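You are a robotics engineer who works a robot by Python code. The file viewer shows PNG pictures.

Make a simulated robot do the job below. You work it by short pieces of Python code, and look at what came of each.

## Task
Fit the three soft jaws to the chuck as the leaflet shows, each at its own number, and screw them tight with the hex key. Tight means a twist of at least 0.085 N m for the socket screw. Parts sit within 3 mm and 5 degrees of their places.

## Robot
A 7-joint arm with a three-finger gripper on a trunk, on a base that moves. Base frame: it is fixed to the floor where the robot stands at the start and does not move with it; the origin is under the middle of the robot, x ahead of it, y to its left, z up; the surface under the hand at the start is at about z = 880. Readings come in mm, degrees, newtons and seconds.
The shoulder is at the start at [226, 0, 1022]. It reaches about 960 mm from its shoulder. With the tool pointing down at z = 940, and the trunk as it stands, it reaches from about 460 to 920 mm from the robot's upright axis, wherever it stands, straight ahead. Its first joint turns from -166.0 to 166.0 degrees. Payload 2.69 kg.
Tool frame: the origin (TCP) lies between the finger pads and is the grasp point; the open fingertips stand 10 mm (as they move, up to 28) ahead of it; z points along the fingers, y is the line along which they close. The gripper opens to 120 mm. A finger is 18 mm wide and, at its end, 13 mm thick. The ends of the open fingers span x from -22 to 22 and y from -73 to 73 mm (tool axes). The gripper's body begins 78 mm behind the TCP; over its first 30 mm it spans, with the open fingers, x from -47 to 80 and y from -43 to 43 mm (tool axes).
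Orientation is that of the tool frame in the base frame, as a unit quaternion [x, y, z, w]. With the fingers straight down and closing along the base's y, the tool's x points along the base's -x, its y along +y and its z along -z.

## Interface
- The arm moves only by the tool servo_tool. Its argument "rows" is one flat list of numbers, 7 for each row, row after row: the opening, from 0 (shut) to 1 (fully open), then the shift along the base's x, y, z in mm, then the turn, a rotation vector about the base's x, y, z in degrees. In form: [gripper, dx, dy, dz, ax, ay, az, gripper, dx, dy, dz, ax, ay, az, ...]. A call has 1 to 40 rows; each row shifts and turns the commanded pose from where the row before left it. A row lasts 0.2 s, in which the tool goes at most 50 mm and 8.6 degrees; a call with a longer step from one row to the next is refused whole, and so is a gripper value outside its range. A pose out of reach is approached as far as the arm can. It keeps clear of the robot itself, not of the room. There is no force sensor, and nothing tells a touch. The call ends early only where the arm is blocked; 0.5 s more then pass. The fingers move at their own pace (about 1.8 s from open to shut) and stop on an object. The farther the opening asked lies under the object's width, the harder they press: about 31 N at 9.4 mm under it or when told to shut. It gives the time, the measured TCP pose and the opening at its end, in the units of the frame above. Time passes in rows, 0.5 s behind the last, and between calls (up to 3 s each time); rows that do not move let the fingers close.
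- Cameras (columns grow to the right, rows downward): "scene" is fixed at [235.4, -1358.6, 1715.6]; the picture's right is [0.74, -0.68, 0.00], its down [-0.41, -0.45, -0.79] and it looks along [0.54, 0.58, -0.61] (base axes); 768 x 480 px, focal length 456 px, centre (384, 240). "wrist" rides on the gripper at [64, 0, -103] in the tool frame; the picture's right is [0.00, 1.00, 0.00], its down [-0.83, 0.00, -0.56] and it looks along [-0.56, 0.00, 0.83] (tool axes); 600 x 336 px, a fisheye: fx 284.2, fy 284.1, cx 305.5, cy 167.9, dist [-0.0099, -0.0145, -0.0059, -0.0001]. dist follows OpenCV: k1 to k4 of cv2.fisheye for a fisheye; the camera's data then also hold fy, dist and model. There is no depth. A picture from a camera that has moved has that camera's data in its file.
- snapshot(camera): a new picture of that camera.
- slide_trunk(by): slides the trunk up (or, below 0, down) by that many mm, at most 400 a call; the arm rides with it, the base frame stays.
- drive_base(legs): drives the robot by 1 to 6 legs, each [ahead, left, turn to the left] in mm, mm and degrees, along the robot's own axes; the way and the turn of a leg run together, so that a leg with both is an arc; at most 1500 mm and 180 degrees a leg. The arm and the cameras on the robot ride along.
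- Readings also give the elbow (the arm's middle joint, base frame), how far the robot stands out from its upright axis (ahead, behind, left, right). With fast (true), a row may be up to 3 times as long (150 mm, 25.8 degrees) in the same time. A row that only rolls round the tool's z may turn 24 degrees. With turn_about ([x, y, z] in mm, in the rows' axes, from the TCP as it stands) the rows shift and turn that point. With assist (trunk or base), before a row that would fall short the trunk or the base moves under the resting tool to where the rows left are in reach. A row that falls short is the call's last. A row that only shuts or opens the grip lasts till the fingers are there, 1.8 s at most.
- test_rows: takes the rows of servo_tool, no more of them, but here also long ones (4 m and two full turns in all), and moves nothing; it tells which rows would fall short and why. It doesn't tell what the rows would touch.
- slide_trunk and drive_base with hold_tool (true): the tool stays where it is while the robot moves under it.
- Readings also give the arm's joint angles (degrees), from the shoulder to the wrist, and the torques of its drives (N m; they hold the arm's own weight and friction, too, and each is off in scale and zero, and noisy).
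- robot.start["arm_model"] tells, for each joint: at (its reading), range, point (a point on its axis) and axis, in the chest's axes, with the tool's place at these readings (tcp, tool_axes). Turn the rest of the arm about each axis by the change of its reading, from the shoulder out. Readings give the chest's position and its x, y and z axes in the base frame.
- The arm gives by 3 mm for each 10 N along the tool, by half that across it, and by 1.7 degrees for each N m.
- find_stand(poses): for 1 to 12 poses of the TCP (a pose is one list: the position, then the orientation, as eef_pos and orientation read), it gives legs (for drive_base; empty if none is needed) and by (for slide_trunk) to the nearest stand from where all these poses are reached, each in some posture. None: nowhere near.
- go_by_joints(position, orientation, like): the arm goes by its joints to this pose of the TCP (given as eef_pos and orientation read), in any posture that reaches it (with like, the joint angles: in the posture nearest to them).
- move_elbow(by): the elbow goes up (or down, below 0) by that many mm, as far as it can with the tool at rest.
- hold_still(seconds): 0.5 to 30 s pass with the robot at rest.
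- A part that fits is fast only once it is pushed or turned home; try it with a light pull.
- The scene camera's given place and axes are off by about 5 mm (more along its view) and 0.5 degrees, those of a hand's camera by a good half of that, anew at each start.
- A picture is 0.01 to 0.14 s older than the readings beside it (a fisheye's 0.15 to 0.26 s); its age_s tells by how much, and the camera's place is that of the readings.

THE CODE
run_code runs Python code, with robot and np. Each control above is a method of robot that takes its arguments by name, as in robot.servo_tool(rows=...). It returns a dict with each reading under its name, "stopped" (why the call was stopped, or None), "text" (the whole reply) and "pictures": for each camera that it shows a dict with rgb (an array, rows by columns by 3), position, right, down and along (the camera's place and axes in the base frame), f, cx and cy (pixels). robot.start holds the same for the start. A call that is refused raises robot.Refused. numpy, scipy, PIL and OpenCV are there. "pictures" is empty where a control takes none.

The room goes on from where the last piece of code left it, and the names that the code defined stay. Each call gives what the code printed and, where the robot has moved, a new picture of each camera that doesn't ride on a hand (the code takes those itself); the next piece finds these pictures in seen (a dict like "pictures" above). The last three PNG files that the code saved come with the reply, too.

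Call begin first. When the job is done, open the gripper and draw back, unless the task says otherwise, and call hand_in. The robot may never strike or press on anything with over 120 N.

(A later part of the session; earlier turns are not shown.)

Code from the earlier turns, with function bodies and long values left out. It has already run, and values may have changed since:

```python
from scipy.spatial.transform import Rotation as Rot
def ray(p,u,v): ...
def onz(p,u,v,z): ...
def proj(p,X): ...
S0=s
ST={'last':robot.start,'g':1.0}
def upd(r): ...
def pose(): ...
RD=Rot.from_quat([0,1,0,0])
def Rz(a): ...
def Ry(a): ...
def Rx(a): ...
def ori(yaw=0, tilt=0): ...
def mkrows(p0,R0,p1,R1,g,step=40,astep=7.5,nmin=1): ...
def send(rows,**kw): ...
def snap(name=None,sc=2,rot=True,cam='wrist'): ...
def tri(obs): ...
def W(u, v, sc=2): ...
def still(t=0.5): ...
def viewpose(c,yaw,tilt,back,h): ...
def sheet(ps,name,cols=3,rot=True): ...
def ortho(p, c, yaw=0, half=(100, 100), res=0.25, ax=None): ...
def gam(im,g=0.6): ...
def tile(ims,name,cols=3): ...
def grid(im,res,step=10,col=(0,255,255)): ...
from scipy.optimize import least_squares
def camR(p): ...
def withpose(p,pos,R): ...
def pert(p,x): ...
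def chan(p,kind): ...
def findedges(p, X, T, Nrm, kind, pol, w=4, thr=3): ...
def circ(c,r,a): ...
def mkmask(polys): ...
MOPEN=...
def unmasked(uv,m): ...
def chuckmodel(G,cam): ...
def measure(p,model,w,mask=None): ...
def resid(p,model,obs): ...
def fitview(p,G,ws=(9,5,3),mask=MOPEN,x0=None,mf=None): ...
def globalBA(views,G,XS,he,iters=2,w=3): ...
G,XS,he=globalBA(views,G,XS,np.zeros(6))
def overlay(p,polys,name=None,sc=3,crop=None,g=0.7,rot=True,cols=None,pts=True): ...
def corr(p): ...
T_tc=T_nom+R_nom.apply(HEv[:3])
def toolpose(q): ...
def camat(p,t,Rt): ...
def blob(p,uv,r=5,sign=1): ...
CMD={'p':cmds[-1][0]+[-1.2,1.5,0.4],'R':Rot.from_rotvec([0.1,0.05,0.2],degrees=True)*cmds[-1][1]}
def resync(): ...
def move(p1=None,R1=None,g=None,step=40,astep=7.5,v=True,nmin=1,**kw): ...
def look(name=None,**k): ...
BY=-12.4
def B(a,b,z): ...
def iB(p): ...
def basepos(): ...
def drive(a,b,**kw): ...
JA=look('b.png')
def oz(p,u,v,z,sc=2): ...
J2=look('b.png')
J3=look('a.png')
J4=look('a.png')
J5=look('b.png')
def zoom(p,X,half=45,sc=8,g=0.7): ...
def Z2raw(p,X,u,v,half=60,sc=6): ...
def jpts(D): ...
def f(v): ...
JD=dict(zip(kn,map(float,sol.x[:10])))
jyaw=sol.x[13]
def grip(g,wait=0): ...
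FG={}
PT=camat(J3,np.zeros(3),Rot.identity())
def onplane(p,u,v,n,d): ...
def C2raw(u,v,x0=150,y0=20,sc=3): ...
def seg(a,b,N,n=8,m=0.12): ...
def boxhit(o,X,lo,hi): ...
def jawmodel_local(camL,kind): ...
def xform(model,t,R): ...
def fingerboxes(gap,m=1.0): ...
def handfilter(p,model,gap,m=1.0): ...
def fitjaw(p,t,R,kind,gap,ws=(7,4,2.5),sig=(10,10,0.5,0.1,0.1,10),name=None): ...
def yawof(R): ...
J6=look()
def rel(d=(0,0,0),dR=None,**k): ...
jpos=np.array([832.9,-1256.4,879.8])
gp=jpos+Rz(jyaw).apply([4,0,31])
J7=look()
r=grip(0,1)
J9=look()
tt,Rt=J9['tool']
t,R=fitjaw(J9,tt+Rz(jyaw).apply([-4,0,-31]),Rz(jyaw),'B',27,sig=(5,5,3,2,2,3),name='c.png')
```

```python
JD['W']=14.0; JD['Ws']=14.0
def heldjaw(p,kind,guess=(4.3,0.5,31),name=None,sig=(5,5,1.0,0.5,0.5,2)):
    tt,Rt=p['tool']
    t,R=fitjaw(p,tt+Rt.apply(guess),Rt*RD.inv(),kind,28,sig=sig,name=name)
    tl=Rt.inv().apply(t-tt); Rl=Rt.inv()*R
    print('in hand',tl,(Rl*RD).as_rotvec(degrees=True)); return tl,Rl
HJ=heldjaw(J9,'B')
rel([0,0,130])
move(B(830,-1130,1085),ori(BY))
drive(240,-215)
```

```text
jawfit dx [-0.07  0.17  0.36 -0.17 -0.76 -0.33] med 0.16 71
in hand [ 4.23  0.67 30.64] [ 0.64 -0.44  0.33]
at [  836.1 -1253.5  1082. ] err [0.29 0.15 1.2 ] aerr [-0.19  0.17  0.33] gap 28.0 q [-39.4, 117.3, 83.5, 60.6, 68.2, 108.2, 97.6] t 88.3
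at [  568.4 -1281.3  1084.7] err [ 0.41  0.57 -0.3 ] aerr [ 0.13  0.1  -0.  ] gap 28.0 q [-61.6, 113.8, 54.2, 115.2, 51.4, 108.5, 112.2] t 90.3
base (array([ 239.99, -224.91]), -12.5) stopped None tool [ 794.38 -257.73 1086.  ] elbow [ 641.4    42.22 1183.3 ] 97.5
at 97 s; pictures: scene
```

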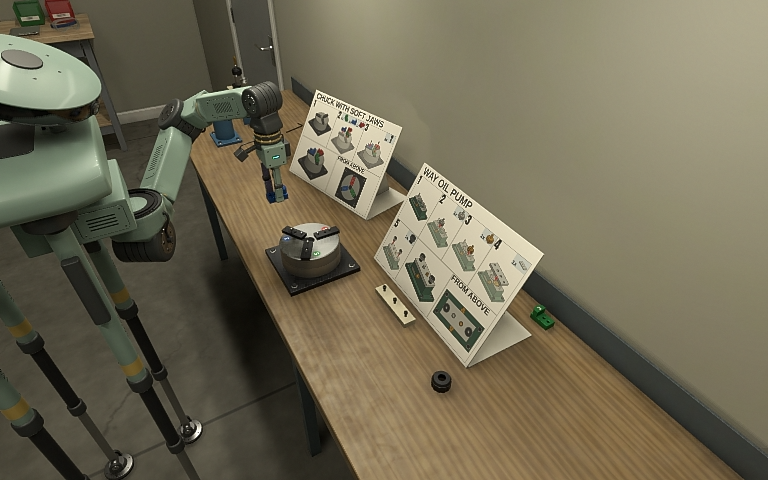

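```python
G['rs']=46.4
def seat(k):
    an=G['yaw']+120*k; c=np.array([G['cx'],G['cy'],G['z']])
    return c+Rz(an).apply([G['rs'],0,G['hm']]),Rz(an+180)
def toolfor(t,R,H):
    tl,Rl=H; Rt=R*Rl.inv(); return np.array(t)-Rt.apply(tl),Rt
PLACED=[]
def objfilter(p,model,objs):
    out=[]
    for X,T,N,k,pol,nm in model:
        vis=np.ones(len(X),bool)
        for t,R,boxes in objs:
            Xl=R.inv().apply(X-t); o=R.inv().apply(p['position']-t)
            for lo,hi in boxes: vis&=~boxhit(o,Xl,lo,hi)
        if vis.any(): out.append((X[vis],T[vis],N[vis],k,pol,nm))
    return out
JB=[([-23,-15.2,-0.5],[30,15.2,16.5]),([11,-15.2,0],[30,15.2,32.5])]
def locate(p,gap,held=None,ws=(6,3.5,2.5),name=None,extra=None,x0=None,v=True,sp=3,sr=0.15):
    x=np.zeros(6) if x0 is None else np.array(x0,float)
    for w in ws:
        q=pert(p,x); tt,Rt=toolpose(q)
        objs=[(*seat(k),JB+[([-6,-6,15],[6,6,36])]) for k,_ in PLACED]
        if held is not None: objs.append((tt+Rt.apply(held[0]),Rt*held[1],held[2] if len(held)>2 else JB))
        m=objfilter(q,chuckmodel(G,q['position']),objs)
        if extra: m=m+extra(q)
        m=handfilter(q,m,gap,1.5); obs=measure(q,m,w,MOPEN if gap>100 else None)
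        f=lambda x:np.r_[resid(pert(p,x),m,obs),0.3*x[:3]/sp*2,0.3*x[3:]/sr*2]
        x=least_squares(f,x,loss='soft_l1',f_scale=0.3).x
    q=pert(p,x); r=resid(q,m,obs); q['tool']=toolpose(q)
    if v: print('locate dx',x,'med',np.median(np.abs(r)).round(2),len(r))
    if name: overlay(q,[a[0] for a in m],name,sc=3,crop=(100,30,500,336))
    return q
ts,Rs=seat(1); HJ=(np.array([4.3,0.6,30.7]),RD.inv()*Rz(-0.3))
tp,Rp=toolfor(ts+[0,0,35],Rs,HJ); print(tp,yawof(Rp*RD.inv()))
move(tp+[0,0,40],ori(BY)); move(tp,Rp)
L1=locate(look(),28,HJ,name='a.png'); HJ2=heldjaw(L1,'B',name='b.png')
```

```text
[ 730.64 -476.2  1033.  ] -72.11200508552253
at [ 731.2 -475.5 1070.2] err [ 0.56  0.7  -2.8 ] aerr [ 0.01  0.11 -0.  ] gap 28.0 q [-53.1, 116.0, 59.9, 112.4, 53.5, 104.6, 108.7] t 98.3
at [ 730.8 -475.  1031.4] err [ 0.16  1.2  -1.6 ] aerr [-0.2  -0.28 -0.23] gap 28.0 q [-48.8, 104.5, 58.7, 117.5, 61.4, 109.2, 162.2] t 100.2
locate dx [-0.39 -0.29 -0.34 -0.03  0.03 -0.06] med 0.07 75
jawfit dx [ 0.29 -0.19 -0.09 -0.32  0.33 -0.24] med 0.24 74
in hand [ 4.03  0.72 31.09] [ 0.41 -0.2   0.24]
at 101 s; pictures: scene, a.png, b.png
```

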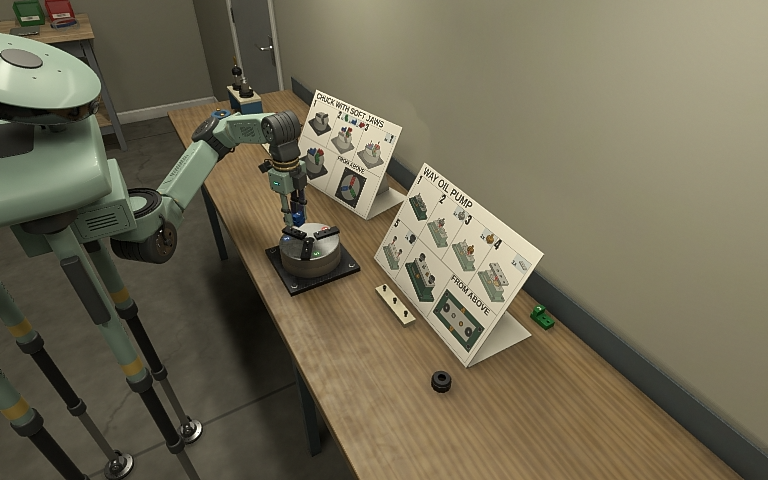

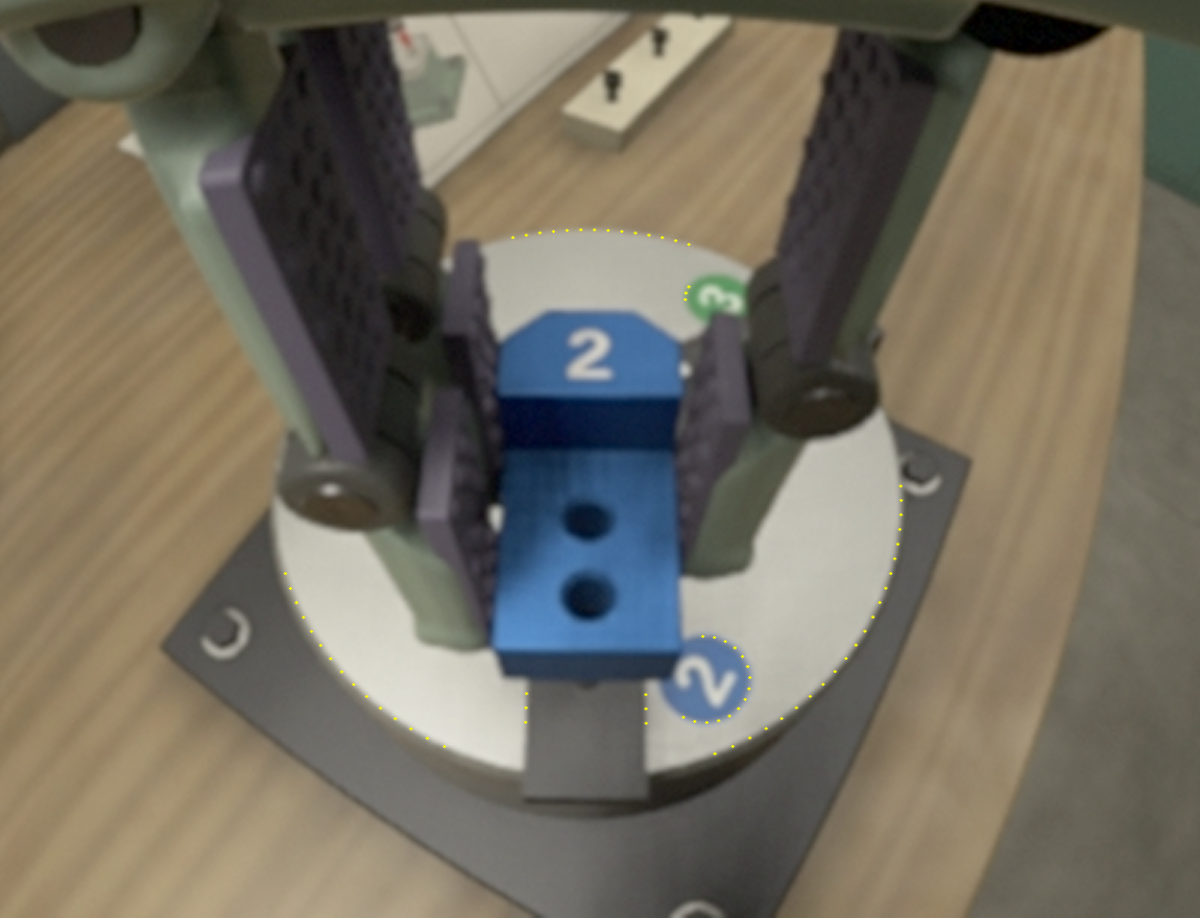

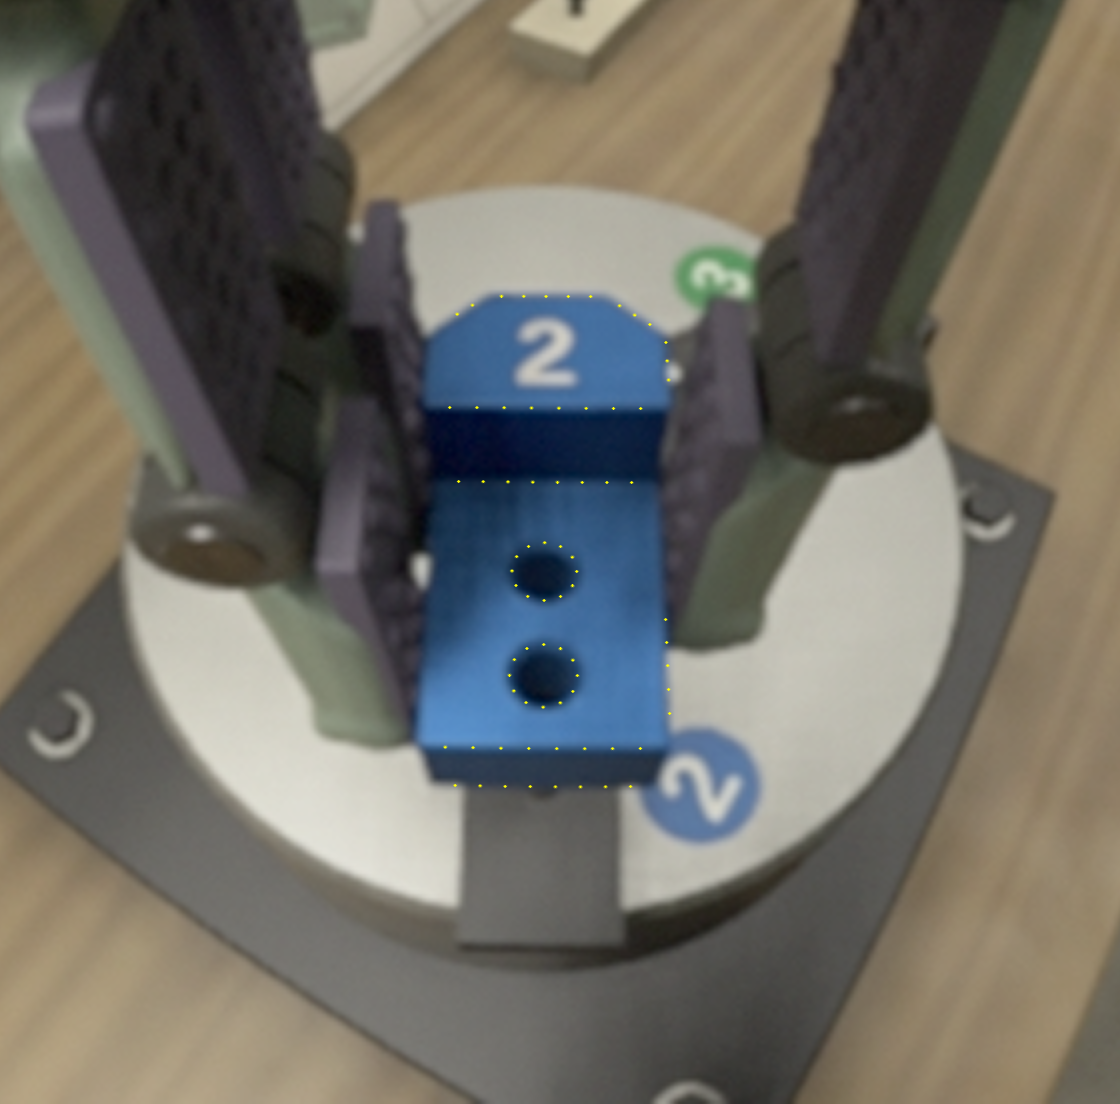

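```python
HJ=(np.array([4.2,0.65,30.9]),RD.inv()*Rz(-0.3))
def jawerr(L,k,H):
    tt,Rt=L['tool']; ts,Rs=seat(k); t=tt+Rt.apply(H[0]); R=Rt*H[1]
    e=t-ts; a=(R*Rs.inv()).as_rotvec(degrees=True)
    print('jaw err (seat axes)',Rs.inv().apply(e),'ang',Rs.inv().apply(a)); return e,a
def servo_jaw(L,k,H,h,rot=True):
    tt,Rt=L['tool']; ts,Rs=seat(k); tp,Rp=toolfor(ts+[0,0,h],Rs,H)
    if not rot:
        tp=ts+[0,0,h]-Rt.apply(H[0]); return rel(tp-tt,step=8,v=False)
    return rel(tp-tt,Rp*Rt.inv(),step=8,v=False)
jawerr(L1,1,HJ); servo_jaw(L1,1,HJ,10)
L2=locate(look(),28,HJ,name='a.png'); jawerr(L2,1,HJ)
```

```text
jaw err (seat axes) [-1.51 -0.23 33.26] ang [ 0.23 -0.21 -0.08]
locate dx [-0.65  0.85  0.27 -0.05  0.01 -0.06] med 0.08 73
jaw err (seat axes) [ 0.02 -0.63  9.63] ang [-0.12  0.27  0.06]
at 102 s; pictures: scene, a.png
```

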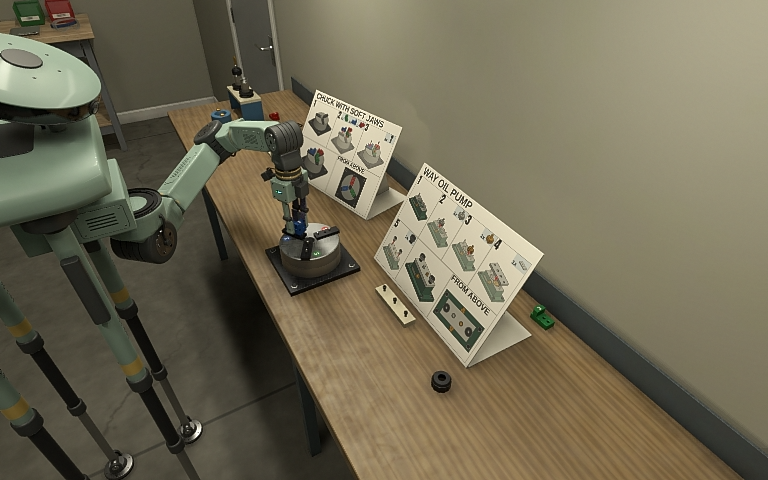

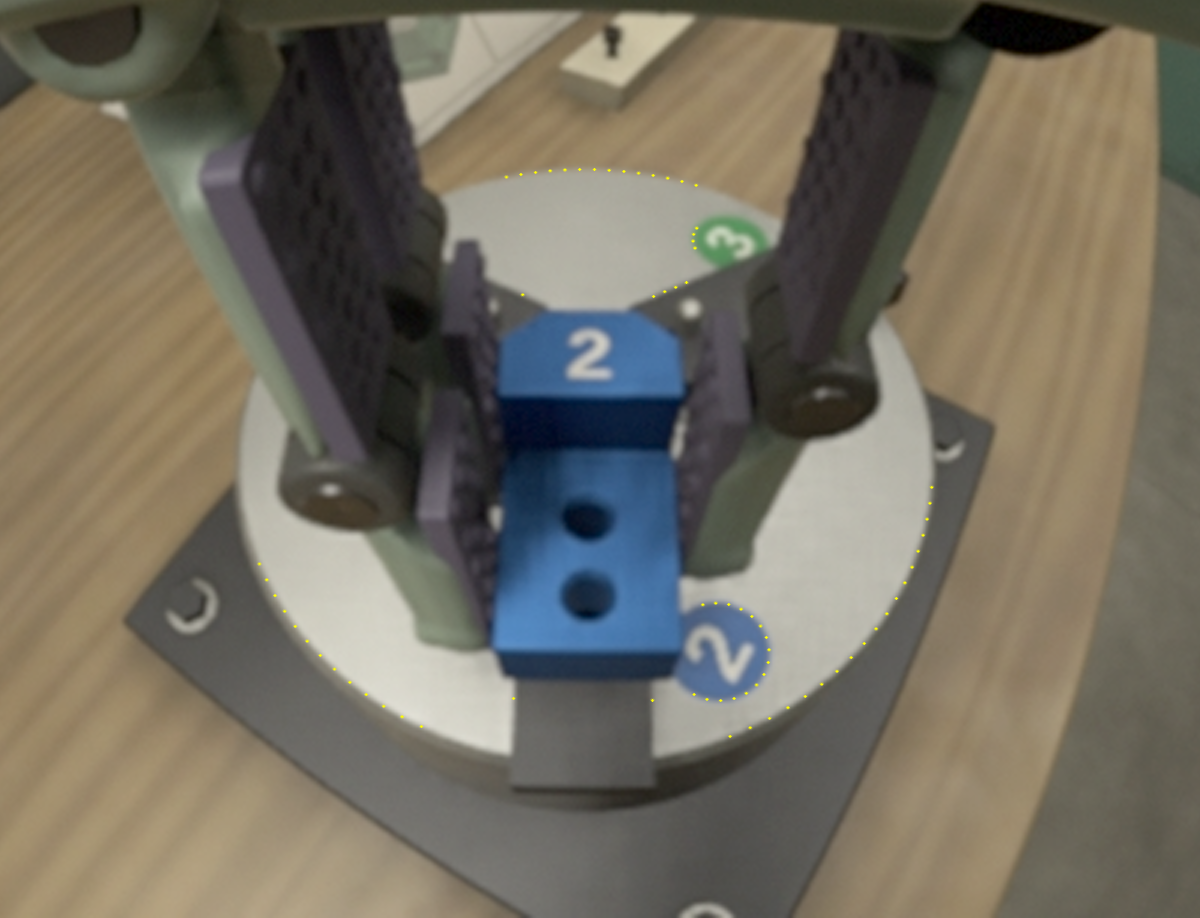

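```python
servo_jaw(L2,1,HJ,8.5,rot=False)
L3=locate(look(),28,HJ); jawerr(L3,1,HJ)
servo_jaw(L3,1,HJ,3.5,rot=False)
L4=locate(look(),28,HJ,name='a.png'); jawerr(L4,1,HJ); heldjaw(L4,'B'); print(L3['tq'],L4['tq'])
```

```text
locate dx [-1.29  0.7  -0.04 -0.08 -0.   -0.02] med 0.07 73
jaw err (seat axes) [-0.5   0.34  9.45] ang [-0.11  0.29  0.06]
locate dx [-0.89  0.32  0.18 -0.05 -0.   -0.05] med 0.07 73
jaw err (seat axes) [0.29 0.06 3.13] ang [-0.14  0.28  0.05]
jawfit dx [ 0.28 -0.21  0.16 -0.64  0.05 -0.38] med 0.19 73
in hand [ 4.02  0.7  30.84] [ 0.25 -0.59  0.38]
[0.63, 14.26, -7.31, -1.59, 0.03, 0.0, 0.1] [0.85, 13.96, -7.47, -2.17, 0.15, 0.04, 0.09]
at 104 s; pictures: scene, a.png
```

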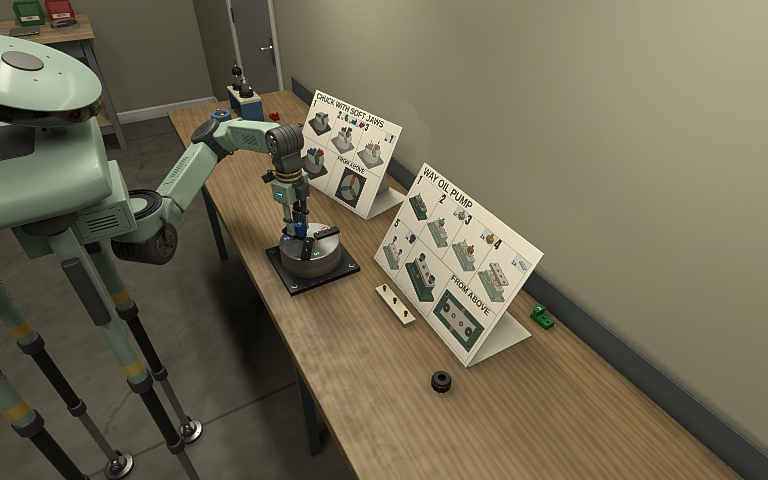

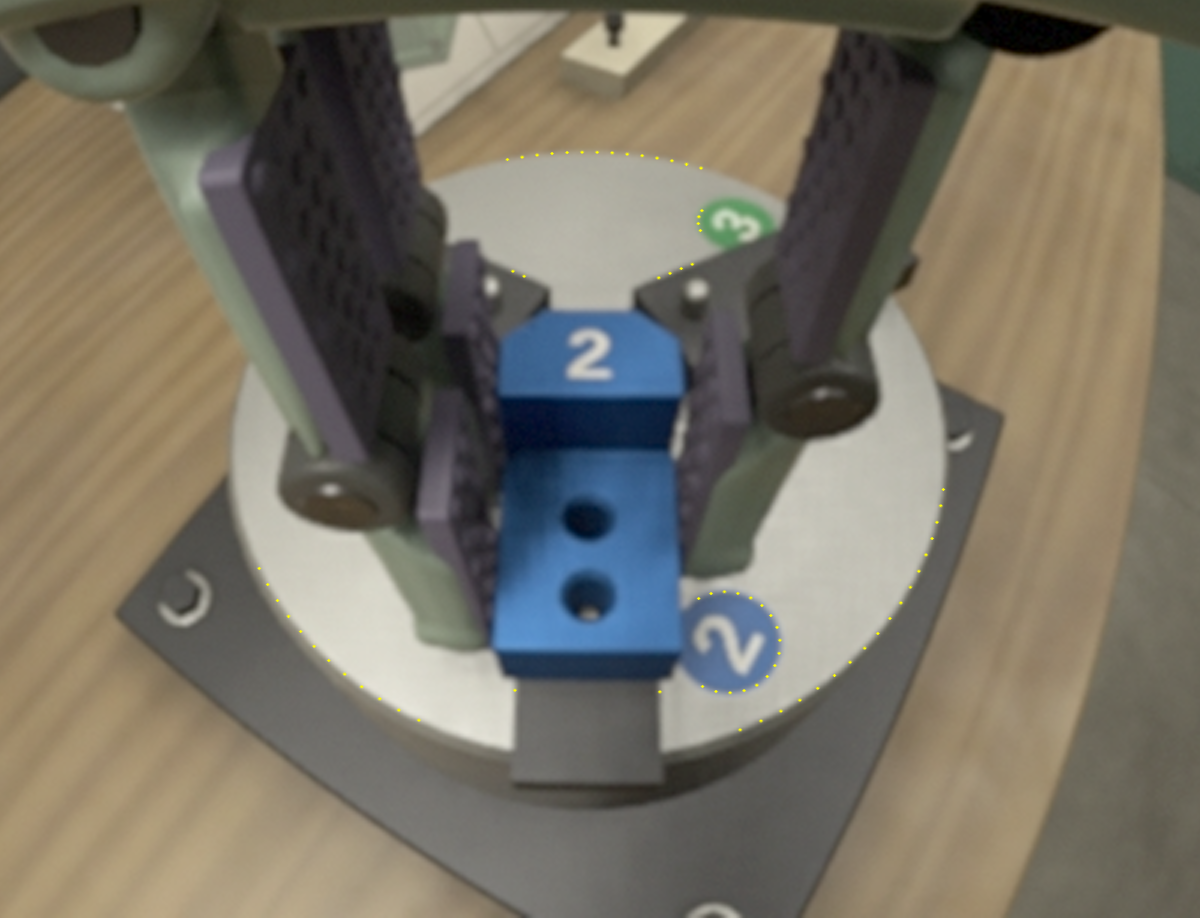

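```python
rel([0,0,-6],step=2)
L5=locate(look(),28,HJ,name='a.png'); jawerr(L5,1,HJ); H=heldjaw(L5,'B'); jawerr(L5,1,H); print(L5['tq'])
```

```text
at [ 731.5 -477.4  998.4] err [-0.4   0.61  1.74] aerr [-0.06 -0.19  0.01] gap 28.0 q [-49.9, 104.1, 62.6, 119.9, 63.2, 105.6, 162.5] t 104.9
locate dx [ 0.53  0.5   0.45 -0.05 -0.02 -0.03] med 0.07 72
jaw err (seat axes) [0.29 0.1  0.94] ang [-0.1   0.15  0.04]
jawfit dx [ 0.22 -0.22  0.19 -0.77  0.18 -0.44] med 0.18 75
in hand [ 4.02  0.64 30.81] [ 0.4  -0.67  0.45]
jaw err (seat axes) [0.46 0.09 1.03] ang [-0.5  -0.53 -0.1 ]
[1.09, 12.83, -3.84, -0.59, -0.24, 0.08, 0.06]
at 105 s; pictures: scene, a.png
```

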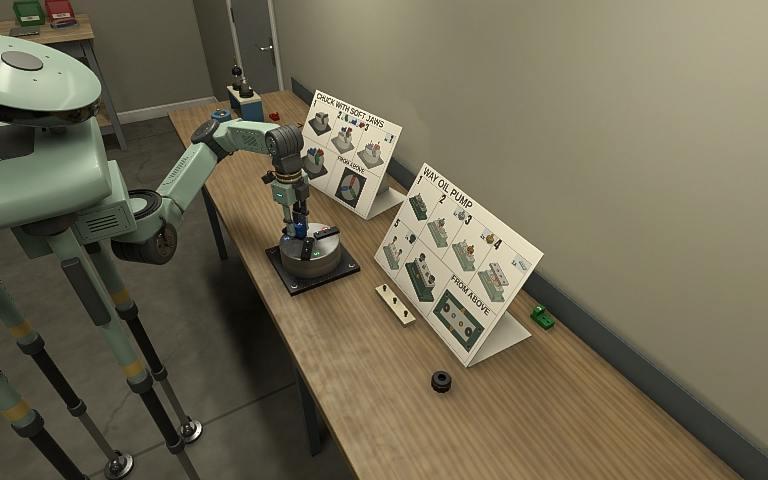

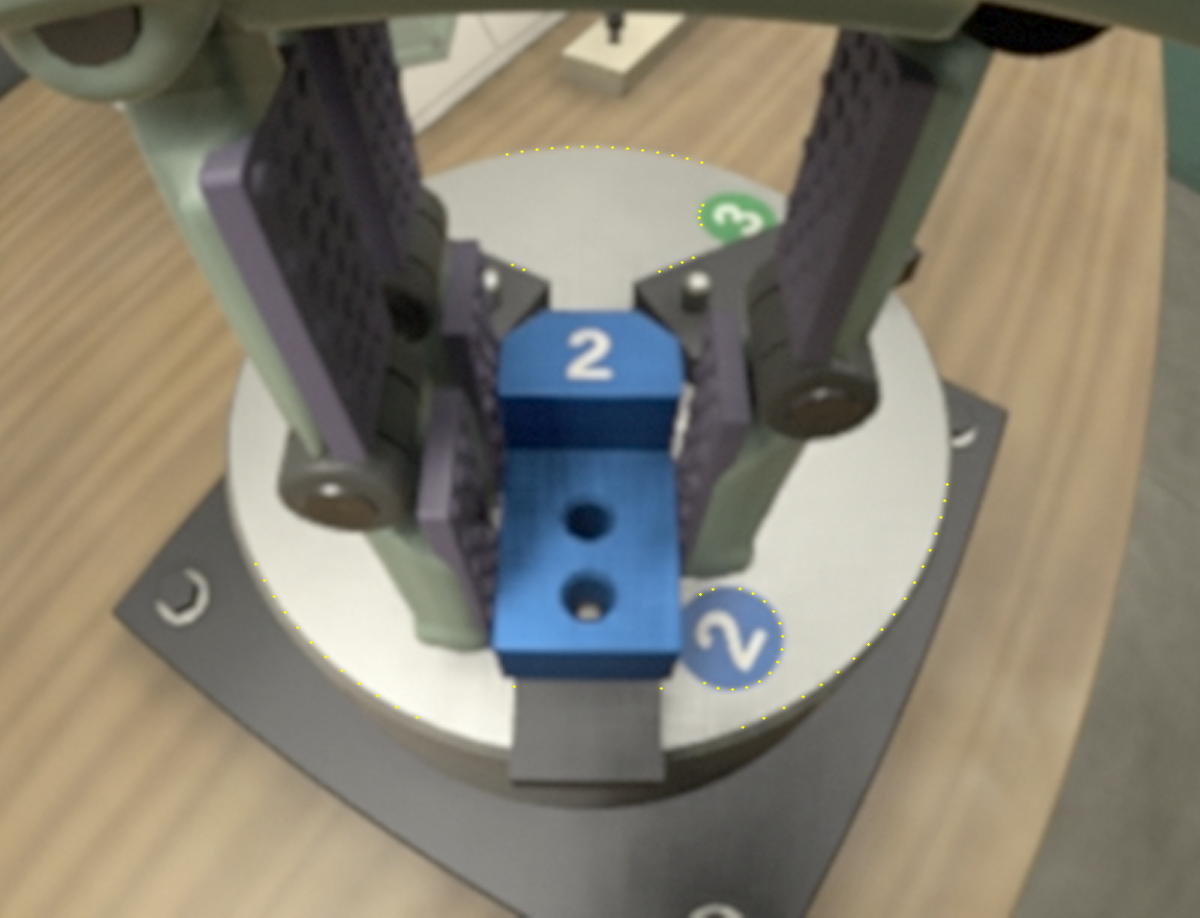

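```python
rel([0,0,2.5],v=False)
grip(48/120); rel([0,0,50],step=15); grip(1.0); PLACED.append((1,'B'))
L6=locate(look('b.png'),120)
t,R=fitjaw(L6,*seat(1),'B',120,sig=(3,3,2,1,1,3),name='a.png'); ts,Rs=seat(1); print(Rs.inv().apply(t-ts),(Rs.inv()*R).as_rotvec(degrees=True))
```

```text
at [ 731.4 -478.2 1047.3] err [-0.5  -0.19 -1.86] aerr [-0.06 -0.19  0.01] gap 47.5 q [-49.0, 107.9, 58.3, 114.8, 58.9, 109.1, 163.4] t 107.8
locate dx [-0.9   1.03  0.19 -0.05 -0.06 -0.07] med 0.14 230
jawfit dx [ 0.42 -1.25  0.23 -1.93 -0.48  0.05] med 0.31 88
[1.32 0.02 0.23] [-0.12 -1.98  0.05]
at 110 s; pictures: scene, b.png, a.png
```

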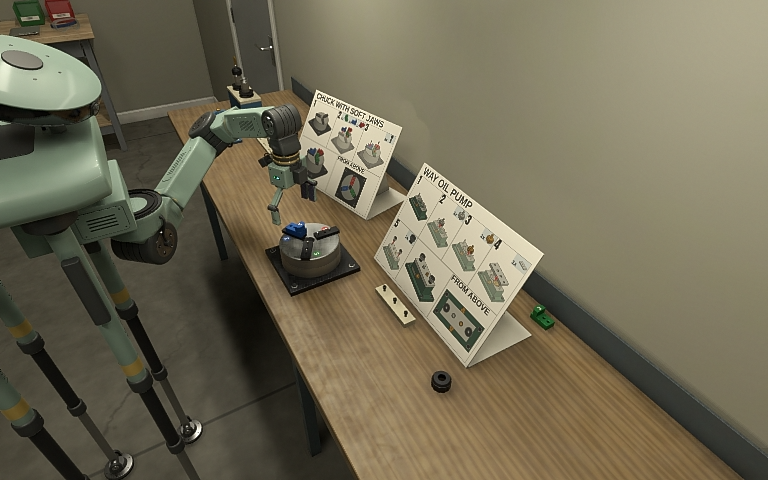

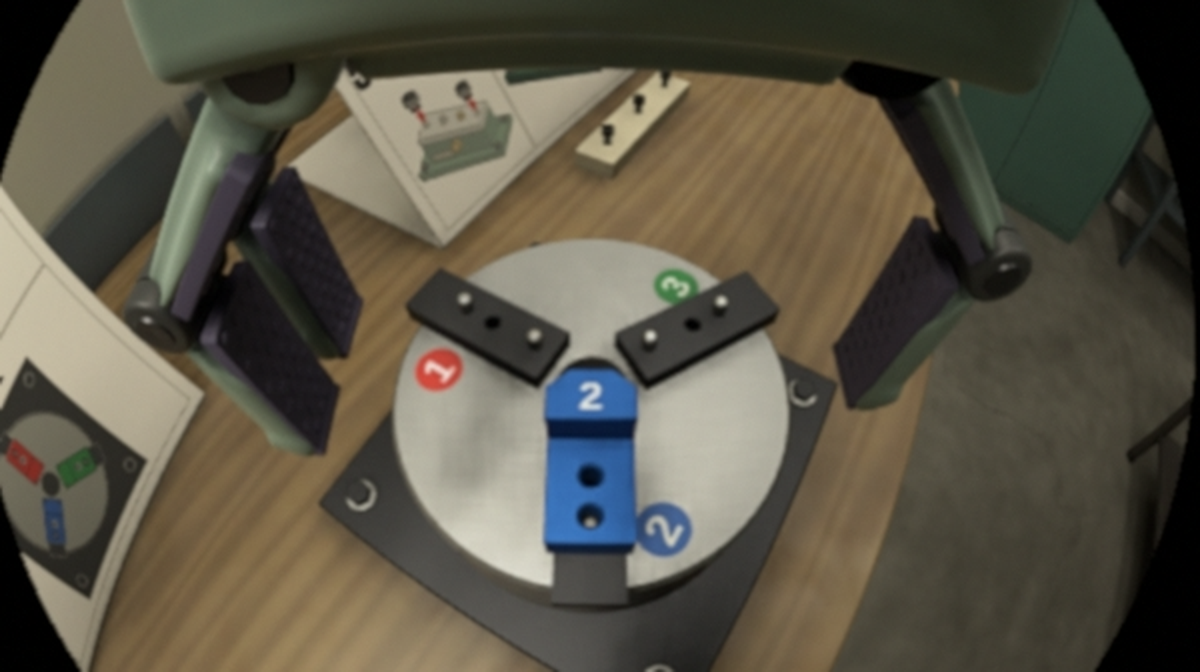

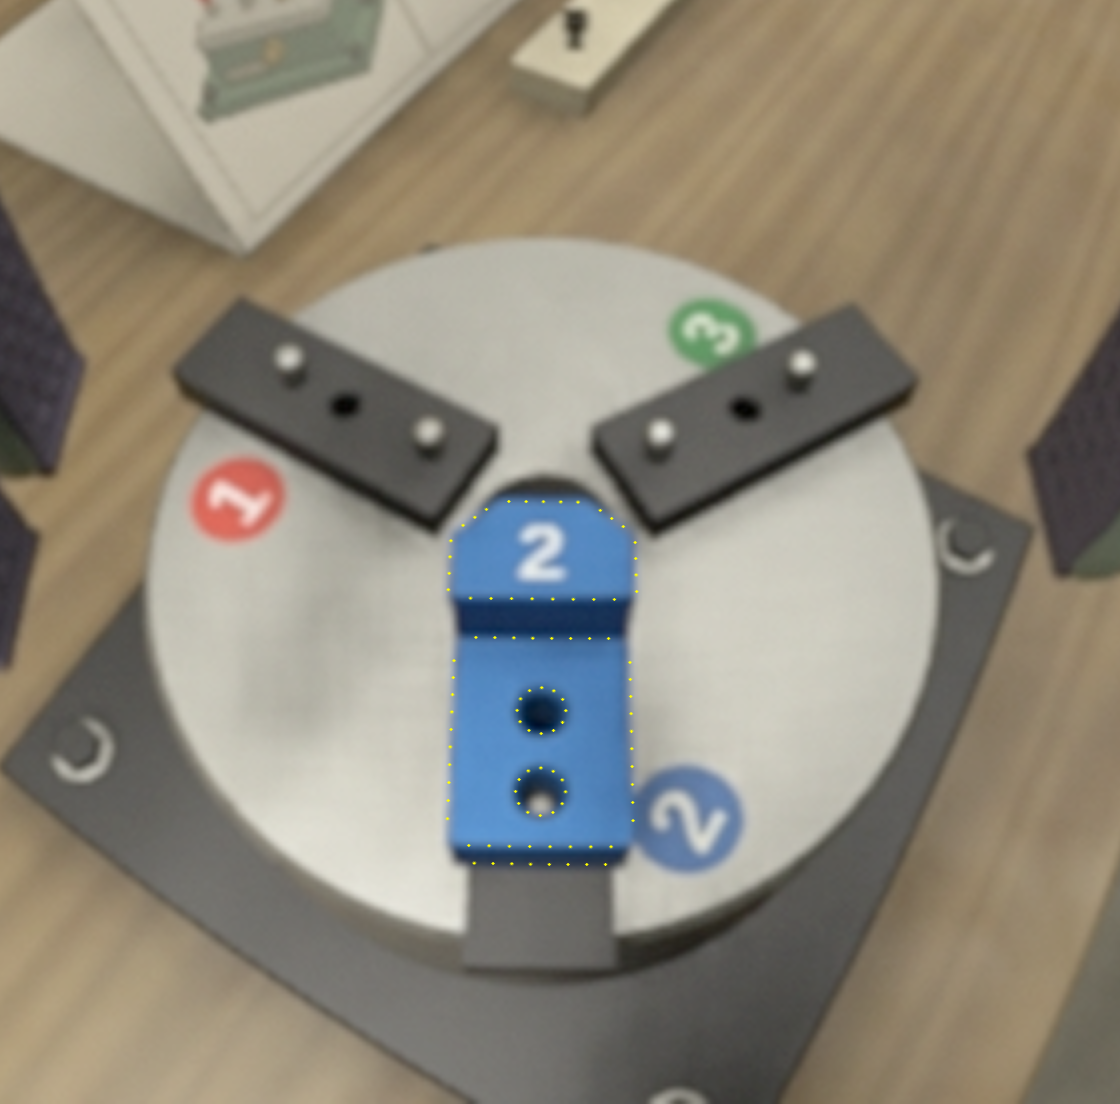

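```python
move(B(800,-300,1090),ori(BY+30))
drive(320,-1080)
move(B(1060,-1060,1060),ori(BY+30)); GA=look('a.png')
move(B(1120,-980,1000),ori(BY+60)); GB=look('b.png')
print(iB(ST['last']['elbow']))
```

```text
at [ 717.4 -464.5 1089.9] err [ 0.48  0.29 -0.1 ] aerr [ 0.26 -0.19  0.35] gap 119.6 q [-56.4, 118.5, 57.3, 112.9, 50.1, 104.8, 79.4] t 112.6
base (array([  321.84, -1080.09]), -12.1) stopped None tool [  884.24 -1150.77  1087.9 ] elbow [ 742.83 -837.32 1212.8 ] 119.7
at [  806.9 -1261.9  1060.2] err [-0.75  0.99  0.2 ] aerr [-0.18  0.44 -0.24] gap 119.6 q [-48.5, 112.1, 72.0, 84.3, 68.1, 108.8, 107.3] t 121.1
at [  882.4 -1196.5  1000.7] err [-1.03  1.14  0.7 ] aerr [ 0.09 -0.21  0.15] gap 119.6 q [-49.0, 108.6, 80.8, 73.9, 74.3, 103.4, 91.9] t 123.0
[ 794.62 -843.75 1141.8 ]
at 123 s; pictures: scene, a.png, b.png
```

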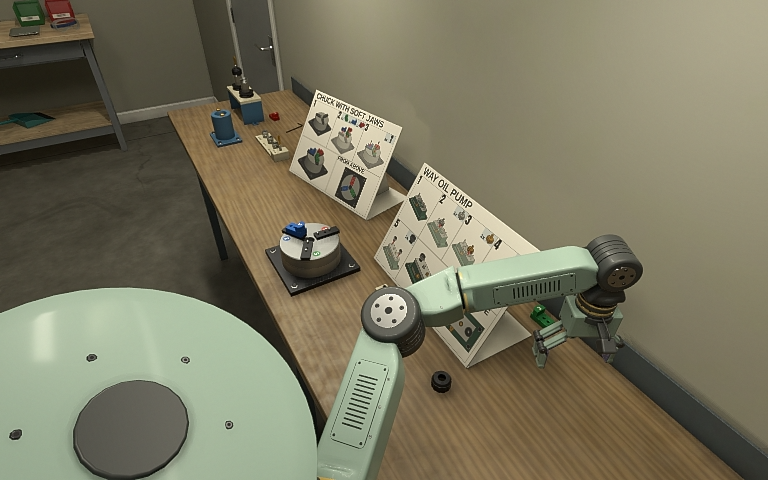

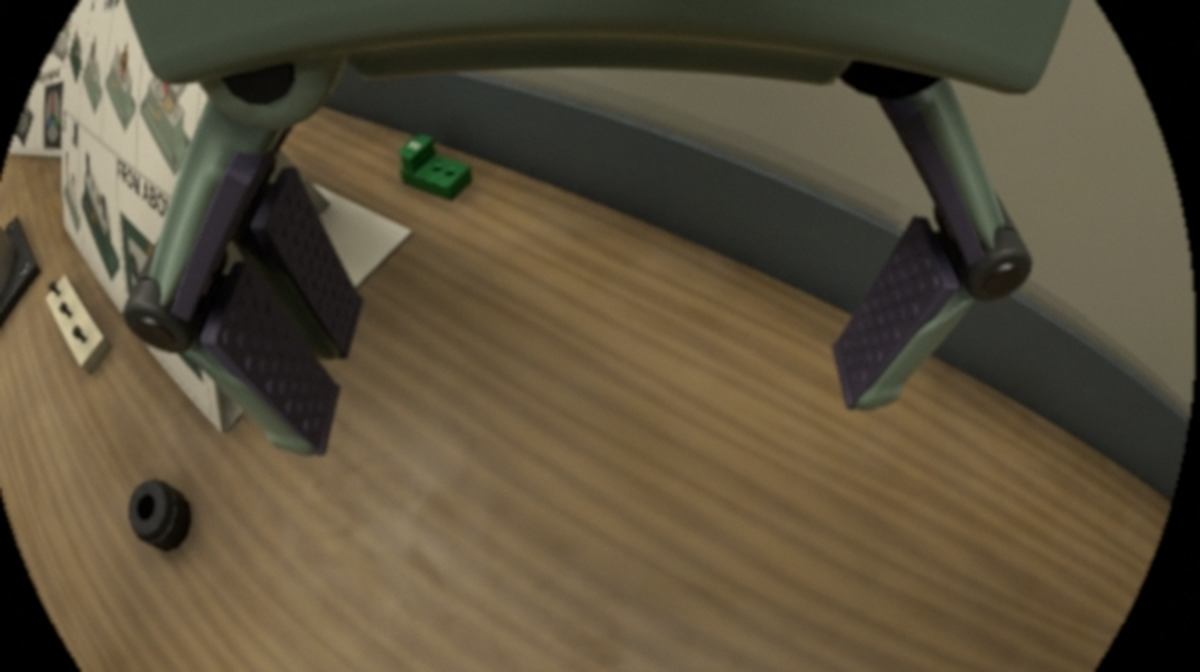

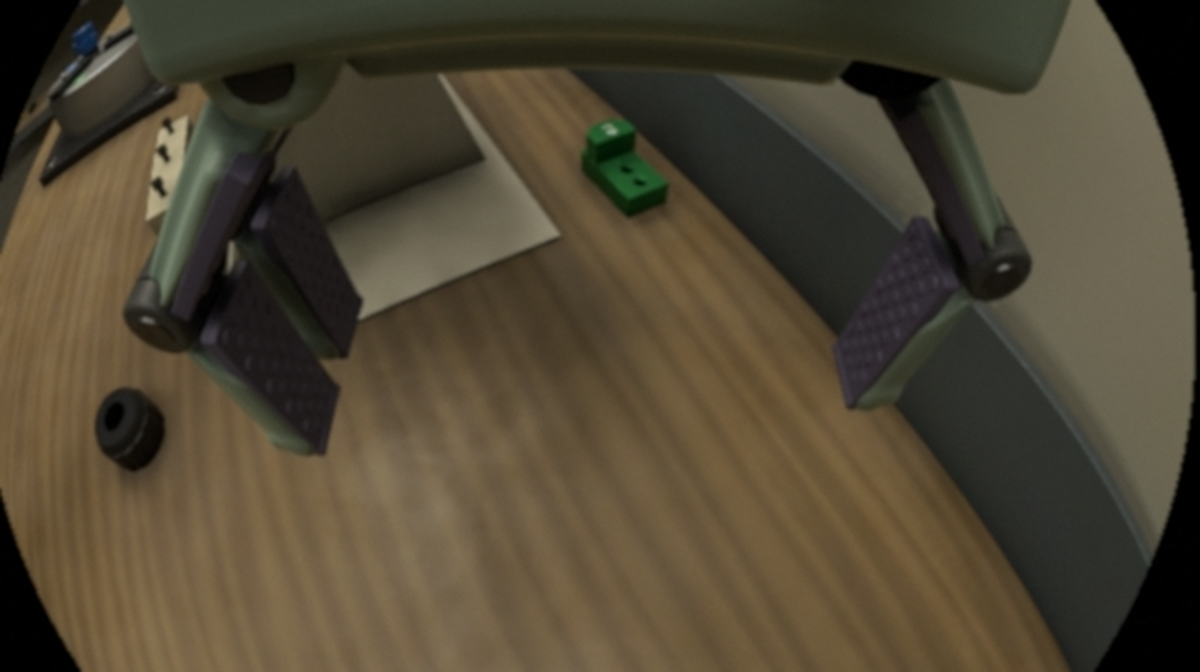

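```python
g1=oz(GB,626,169,895); g2=oz(GB,639,182,895); print(iB(g1),iB(g2)); d=g1-g2
gy=np.degrees(np.arctan2(d[1],d[0]))
t,R=fitjaw(GB,[g1[0],g1[1],880],Rz(BY+90),'G',120,sig=(10,10,0.3,0.1,0.1,15)); gpos=t; gyaw=yawof(R); print(iB(t),gyaw-BY)
t,R=fitjaw(GA,gpos,Rz(gyaw),'G',120,sig=(10,10,0.3,0.1,0.1,15)); print(iB(t),yawof(R)-BY)
for p,uv in [(GB,(690,178)),(GB,(835,333)),(GB,(1000,550)),(GA,(500,165)),(GA,(830,300))]: print('rail foot',iB(oz(p,*uv,879.8)))
nB=B(1,0,0)
for p,uv in [(GB,(800,145)),(GB,(1060,410)),(GA,(700,140)),(GA,(1100,352)),(JA,(600,102))]: print('rail top',iB(onplane(p,*W(*uv),nB,1271)))
print('leaflet base corner',iB(oz(GB,560,237,880)),iB(oz(GB,484,159,881)))
print('leaflet top right',iB(onplane(S0,543,254,B(0,1,0),-833)), 'bottom',iB(onplane(S0,467,367,B(0,1,0),-833)))
AM=robot.start['arm_model']
def fk(q,chest=None):
    r=ST['last']; cp=np.array(r['chest position']) if chest is None else chest; CA=np.array(r['chest axes']).T
    Rr=Rot.identity(); tt=np.zeros(3); pts=[]; axs=[]
    for i in range(7):
        p=Rr.apply(AM['point'][i])+tt; a=Rr.apply(AM['axis'][i]); pts.append(p); axs.append(a)
        dR=Rot.from_rotvec(a/np.linalg.norm(a)*np.radians(q[i]-AM['at'][i])); Rr=dR*Rr; tt=dR.apply(tt-p)+p
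    pts.append(Rr.apply(AM['tcp'])+tt)
    return np.array(pts)@CA.T+cp, np.array(axs)@CA.T
print(iB(fk(ST['last']['joint angles'])[0]))
def test(p1,R1):
    rows=mkrows(CMD['p'],CMD['R'],p1,R1,ST['g'],100,20); r=robot.test_rows(rows=[float(x) for row in rows for x in row]); return r
r=test(gpos+[0,0,36],ori(gyaw,25)); print(r)
```

```text
[1231.61 -822.78  895.  ] [1231.79 -836.17  895.  ]
jawfit dx [ 0.46 -0.02 -0.22  0.14 -0.05 -0.24] med 0.34 91
[1232.07 -822.7   879.78] 89.76065851478766
jawfit dx [ 3.56  2.   -0.26  0.05 -0.03 -1.06] med 0.36 79
[1235.12 -819.98  879.52] 88.69644194180775
rail foot [1272.94 -832.95  879.8 ]
rail foot [1271.24 -964.7   879.8 ]
rail foot [ 1269.91 -1107.61   879.8 ]
rail foot [1274.68 -850.4   879.8 ]
rail foot [ 1276.36 -1120.48   879.8 ]
rail top [1271.   -904.96  956.61]
rail top [ 1271.   -1067.28   959.39]
rail top [ 1271.   -1010.03   966.46]
rail top [ 1271.   -1300.64   959.56]
rail top [ 1271.   -1054.7    957.71]
leaflet base corner [1179.13 -839.97  880.  ] [1169.56 -754.4   881.  ]
leaflet top right [1140.88 -833.   1146.19] bottom [ 987.77 -833.    891.24]
[[  547.95 -1079.23  1121.1 ]
 [  547.95 -1079.23  1021.1 ]
 [  614.88 -1001.83  1055.58]
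 [  796.28  -845.28  1141.21]
 [  908.99  -867.34  1177.46]
 [ 1118.73  -979.91  1234.67]
 [ 1119.02  -979.91  1164.67]
 [ 1119.67  -979.92   999.27]]
{'stopped': None, 'text': 'every row is in reach', 'every row is in reach': '', 'pictures': {}}
at 123 s; pictures: scene
```

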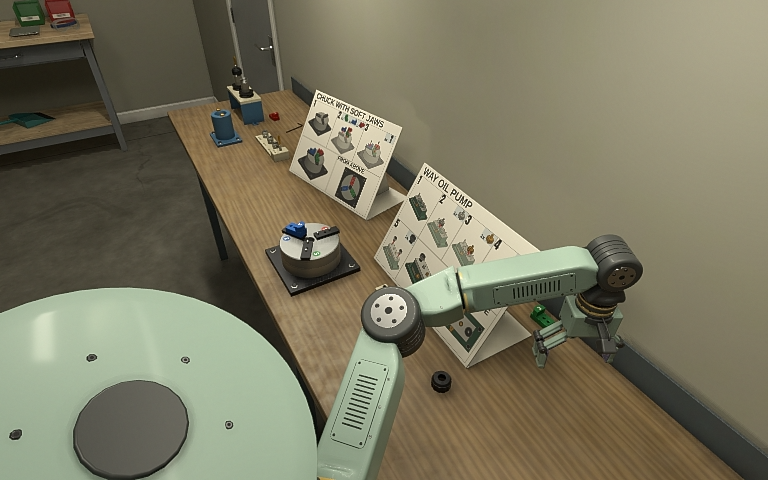

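```python
ims=[]
for k in (28,40):
    q=dict(PT); q['rgb']=FG[k]['rgb']
    im=ortho(q,[10,0,-25],half=(70,70),res=0.2,ax=([0,0,-1],[0,-1,0]))
    ims.append(grid(gam(im),0.2))
tile(ims,'a.png',2)
```

```text
at 123 s; pictures: a.png
```

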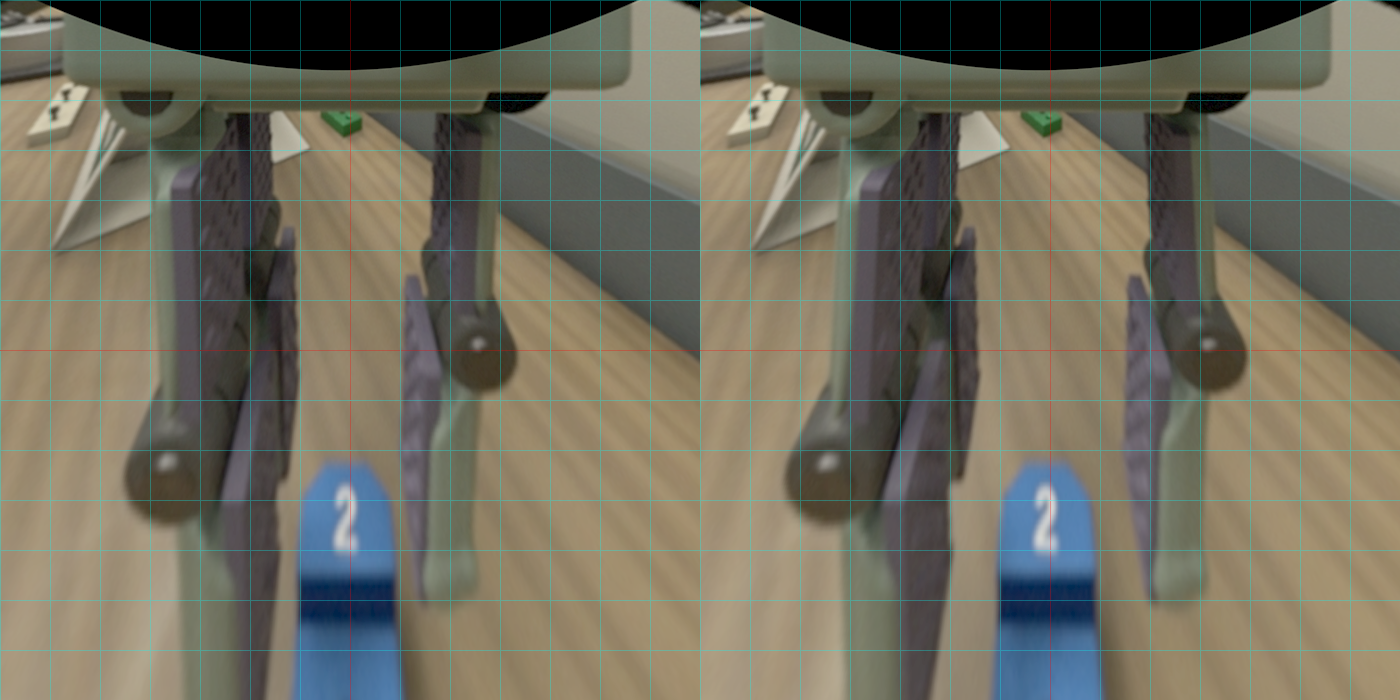

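```python
def segdist(P,a,b):
    d=b-a; t=np.clip(((P-a)@d)/(d@d),0,1); return np.linalg.norm(P-(a+t[:,None]*d),axis=1).min()
LB=np.array([B(988+153*s,b,885+262*s) for s in np.linspace(0,1,15) for b in np.linspace(-833,-405,22)])
LA=np.array([[980+146*s,y,885+270*s] for s in np.linspace(0,1,15) for y in np.linspace(-462,-45,22)])
def clear():
    P,_=fk(ST['last']['joint angles']); L=np.vstack([LA,LB])
    print('elbow',iB(P[3]),'wrist',iB(P[5]),'dist upper/fore/hand',[round(segdist(L,P[i],P[j])) for i,j in ((1,3),(3,4),(4,5),(5,7))])
drive(345,-1150,hold_tool=True); grip(38/120)
gpos=B(1232.3,-822.5,879.8); gyaw=BY+89.6
Rg=Rot.from_rotvec(np.radians(-5)*B(0,1,0))*ori(gyaw,25); print(iB(Rg.apply([0,0,1])))
move(B(1190,-940,1000),Rg); clear()
move(B(1215,-870,975),Rg); clear(); GC=look('a.png')
t,R=fitjaw(GC,gpos,Rz(gyaw),'G',38,sig=(10,10,0.3,0.1,0.1,15),name='b.png'); print(iB(t),yawof(R)-BY, iB(GC['tool'][0]),iB(CMD['p']))
```

```text
base (array([  346.83, -1144.83]), -12.3) stopped None tool [1119.24 -978.08 1000.8 ] elbow [ 785.21 -881.96 1138.7 ] 125.7
[ 0.08  0.42 -0.9 ]
at [  962.  -1173.9  1000.9] err [ 1.61 -0.29  0.9 ] aerr [ 0.09 -0.13  0.18] gap 38.4 q [-45.3, 113.3, 93.6, 66.9, 92.5, 100.0, 70.9] t 128.7
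elbow [ 828.5  -936.17 1163.9 ] wrist [ 1171.6  -1038.96  1214.41] dist upper/fore/hand [297, 222, 188, 156]
at [  999.7 -1110.7   974.4] err [-0.14 -0.09 -0.6 ] aerr [-0.2   0.15 -0.19] gap 38.4 q [-44.2, 109.6, 96.7, 55.3, 95.5, 95.1, 81.1] t 129.5
elbow [ 839.03 -934.97 1140.39] wrist [1195.88 -969.28 1188.57] dist upper/fore/hand [277, 191, 128, 123]
jawfit dx [ 0.03  0.81 -0.46  0.33 -1.76  1.41] med 0.33 91
[1232.15 -821.7   879.34] 91.02405274733509 [1214.59 -869.98  975.15] [1215. -870.  975.]
at 130 s; pictures: scene, a.png, b.png
```

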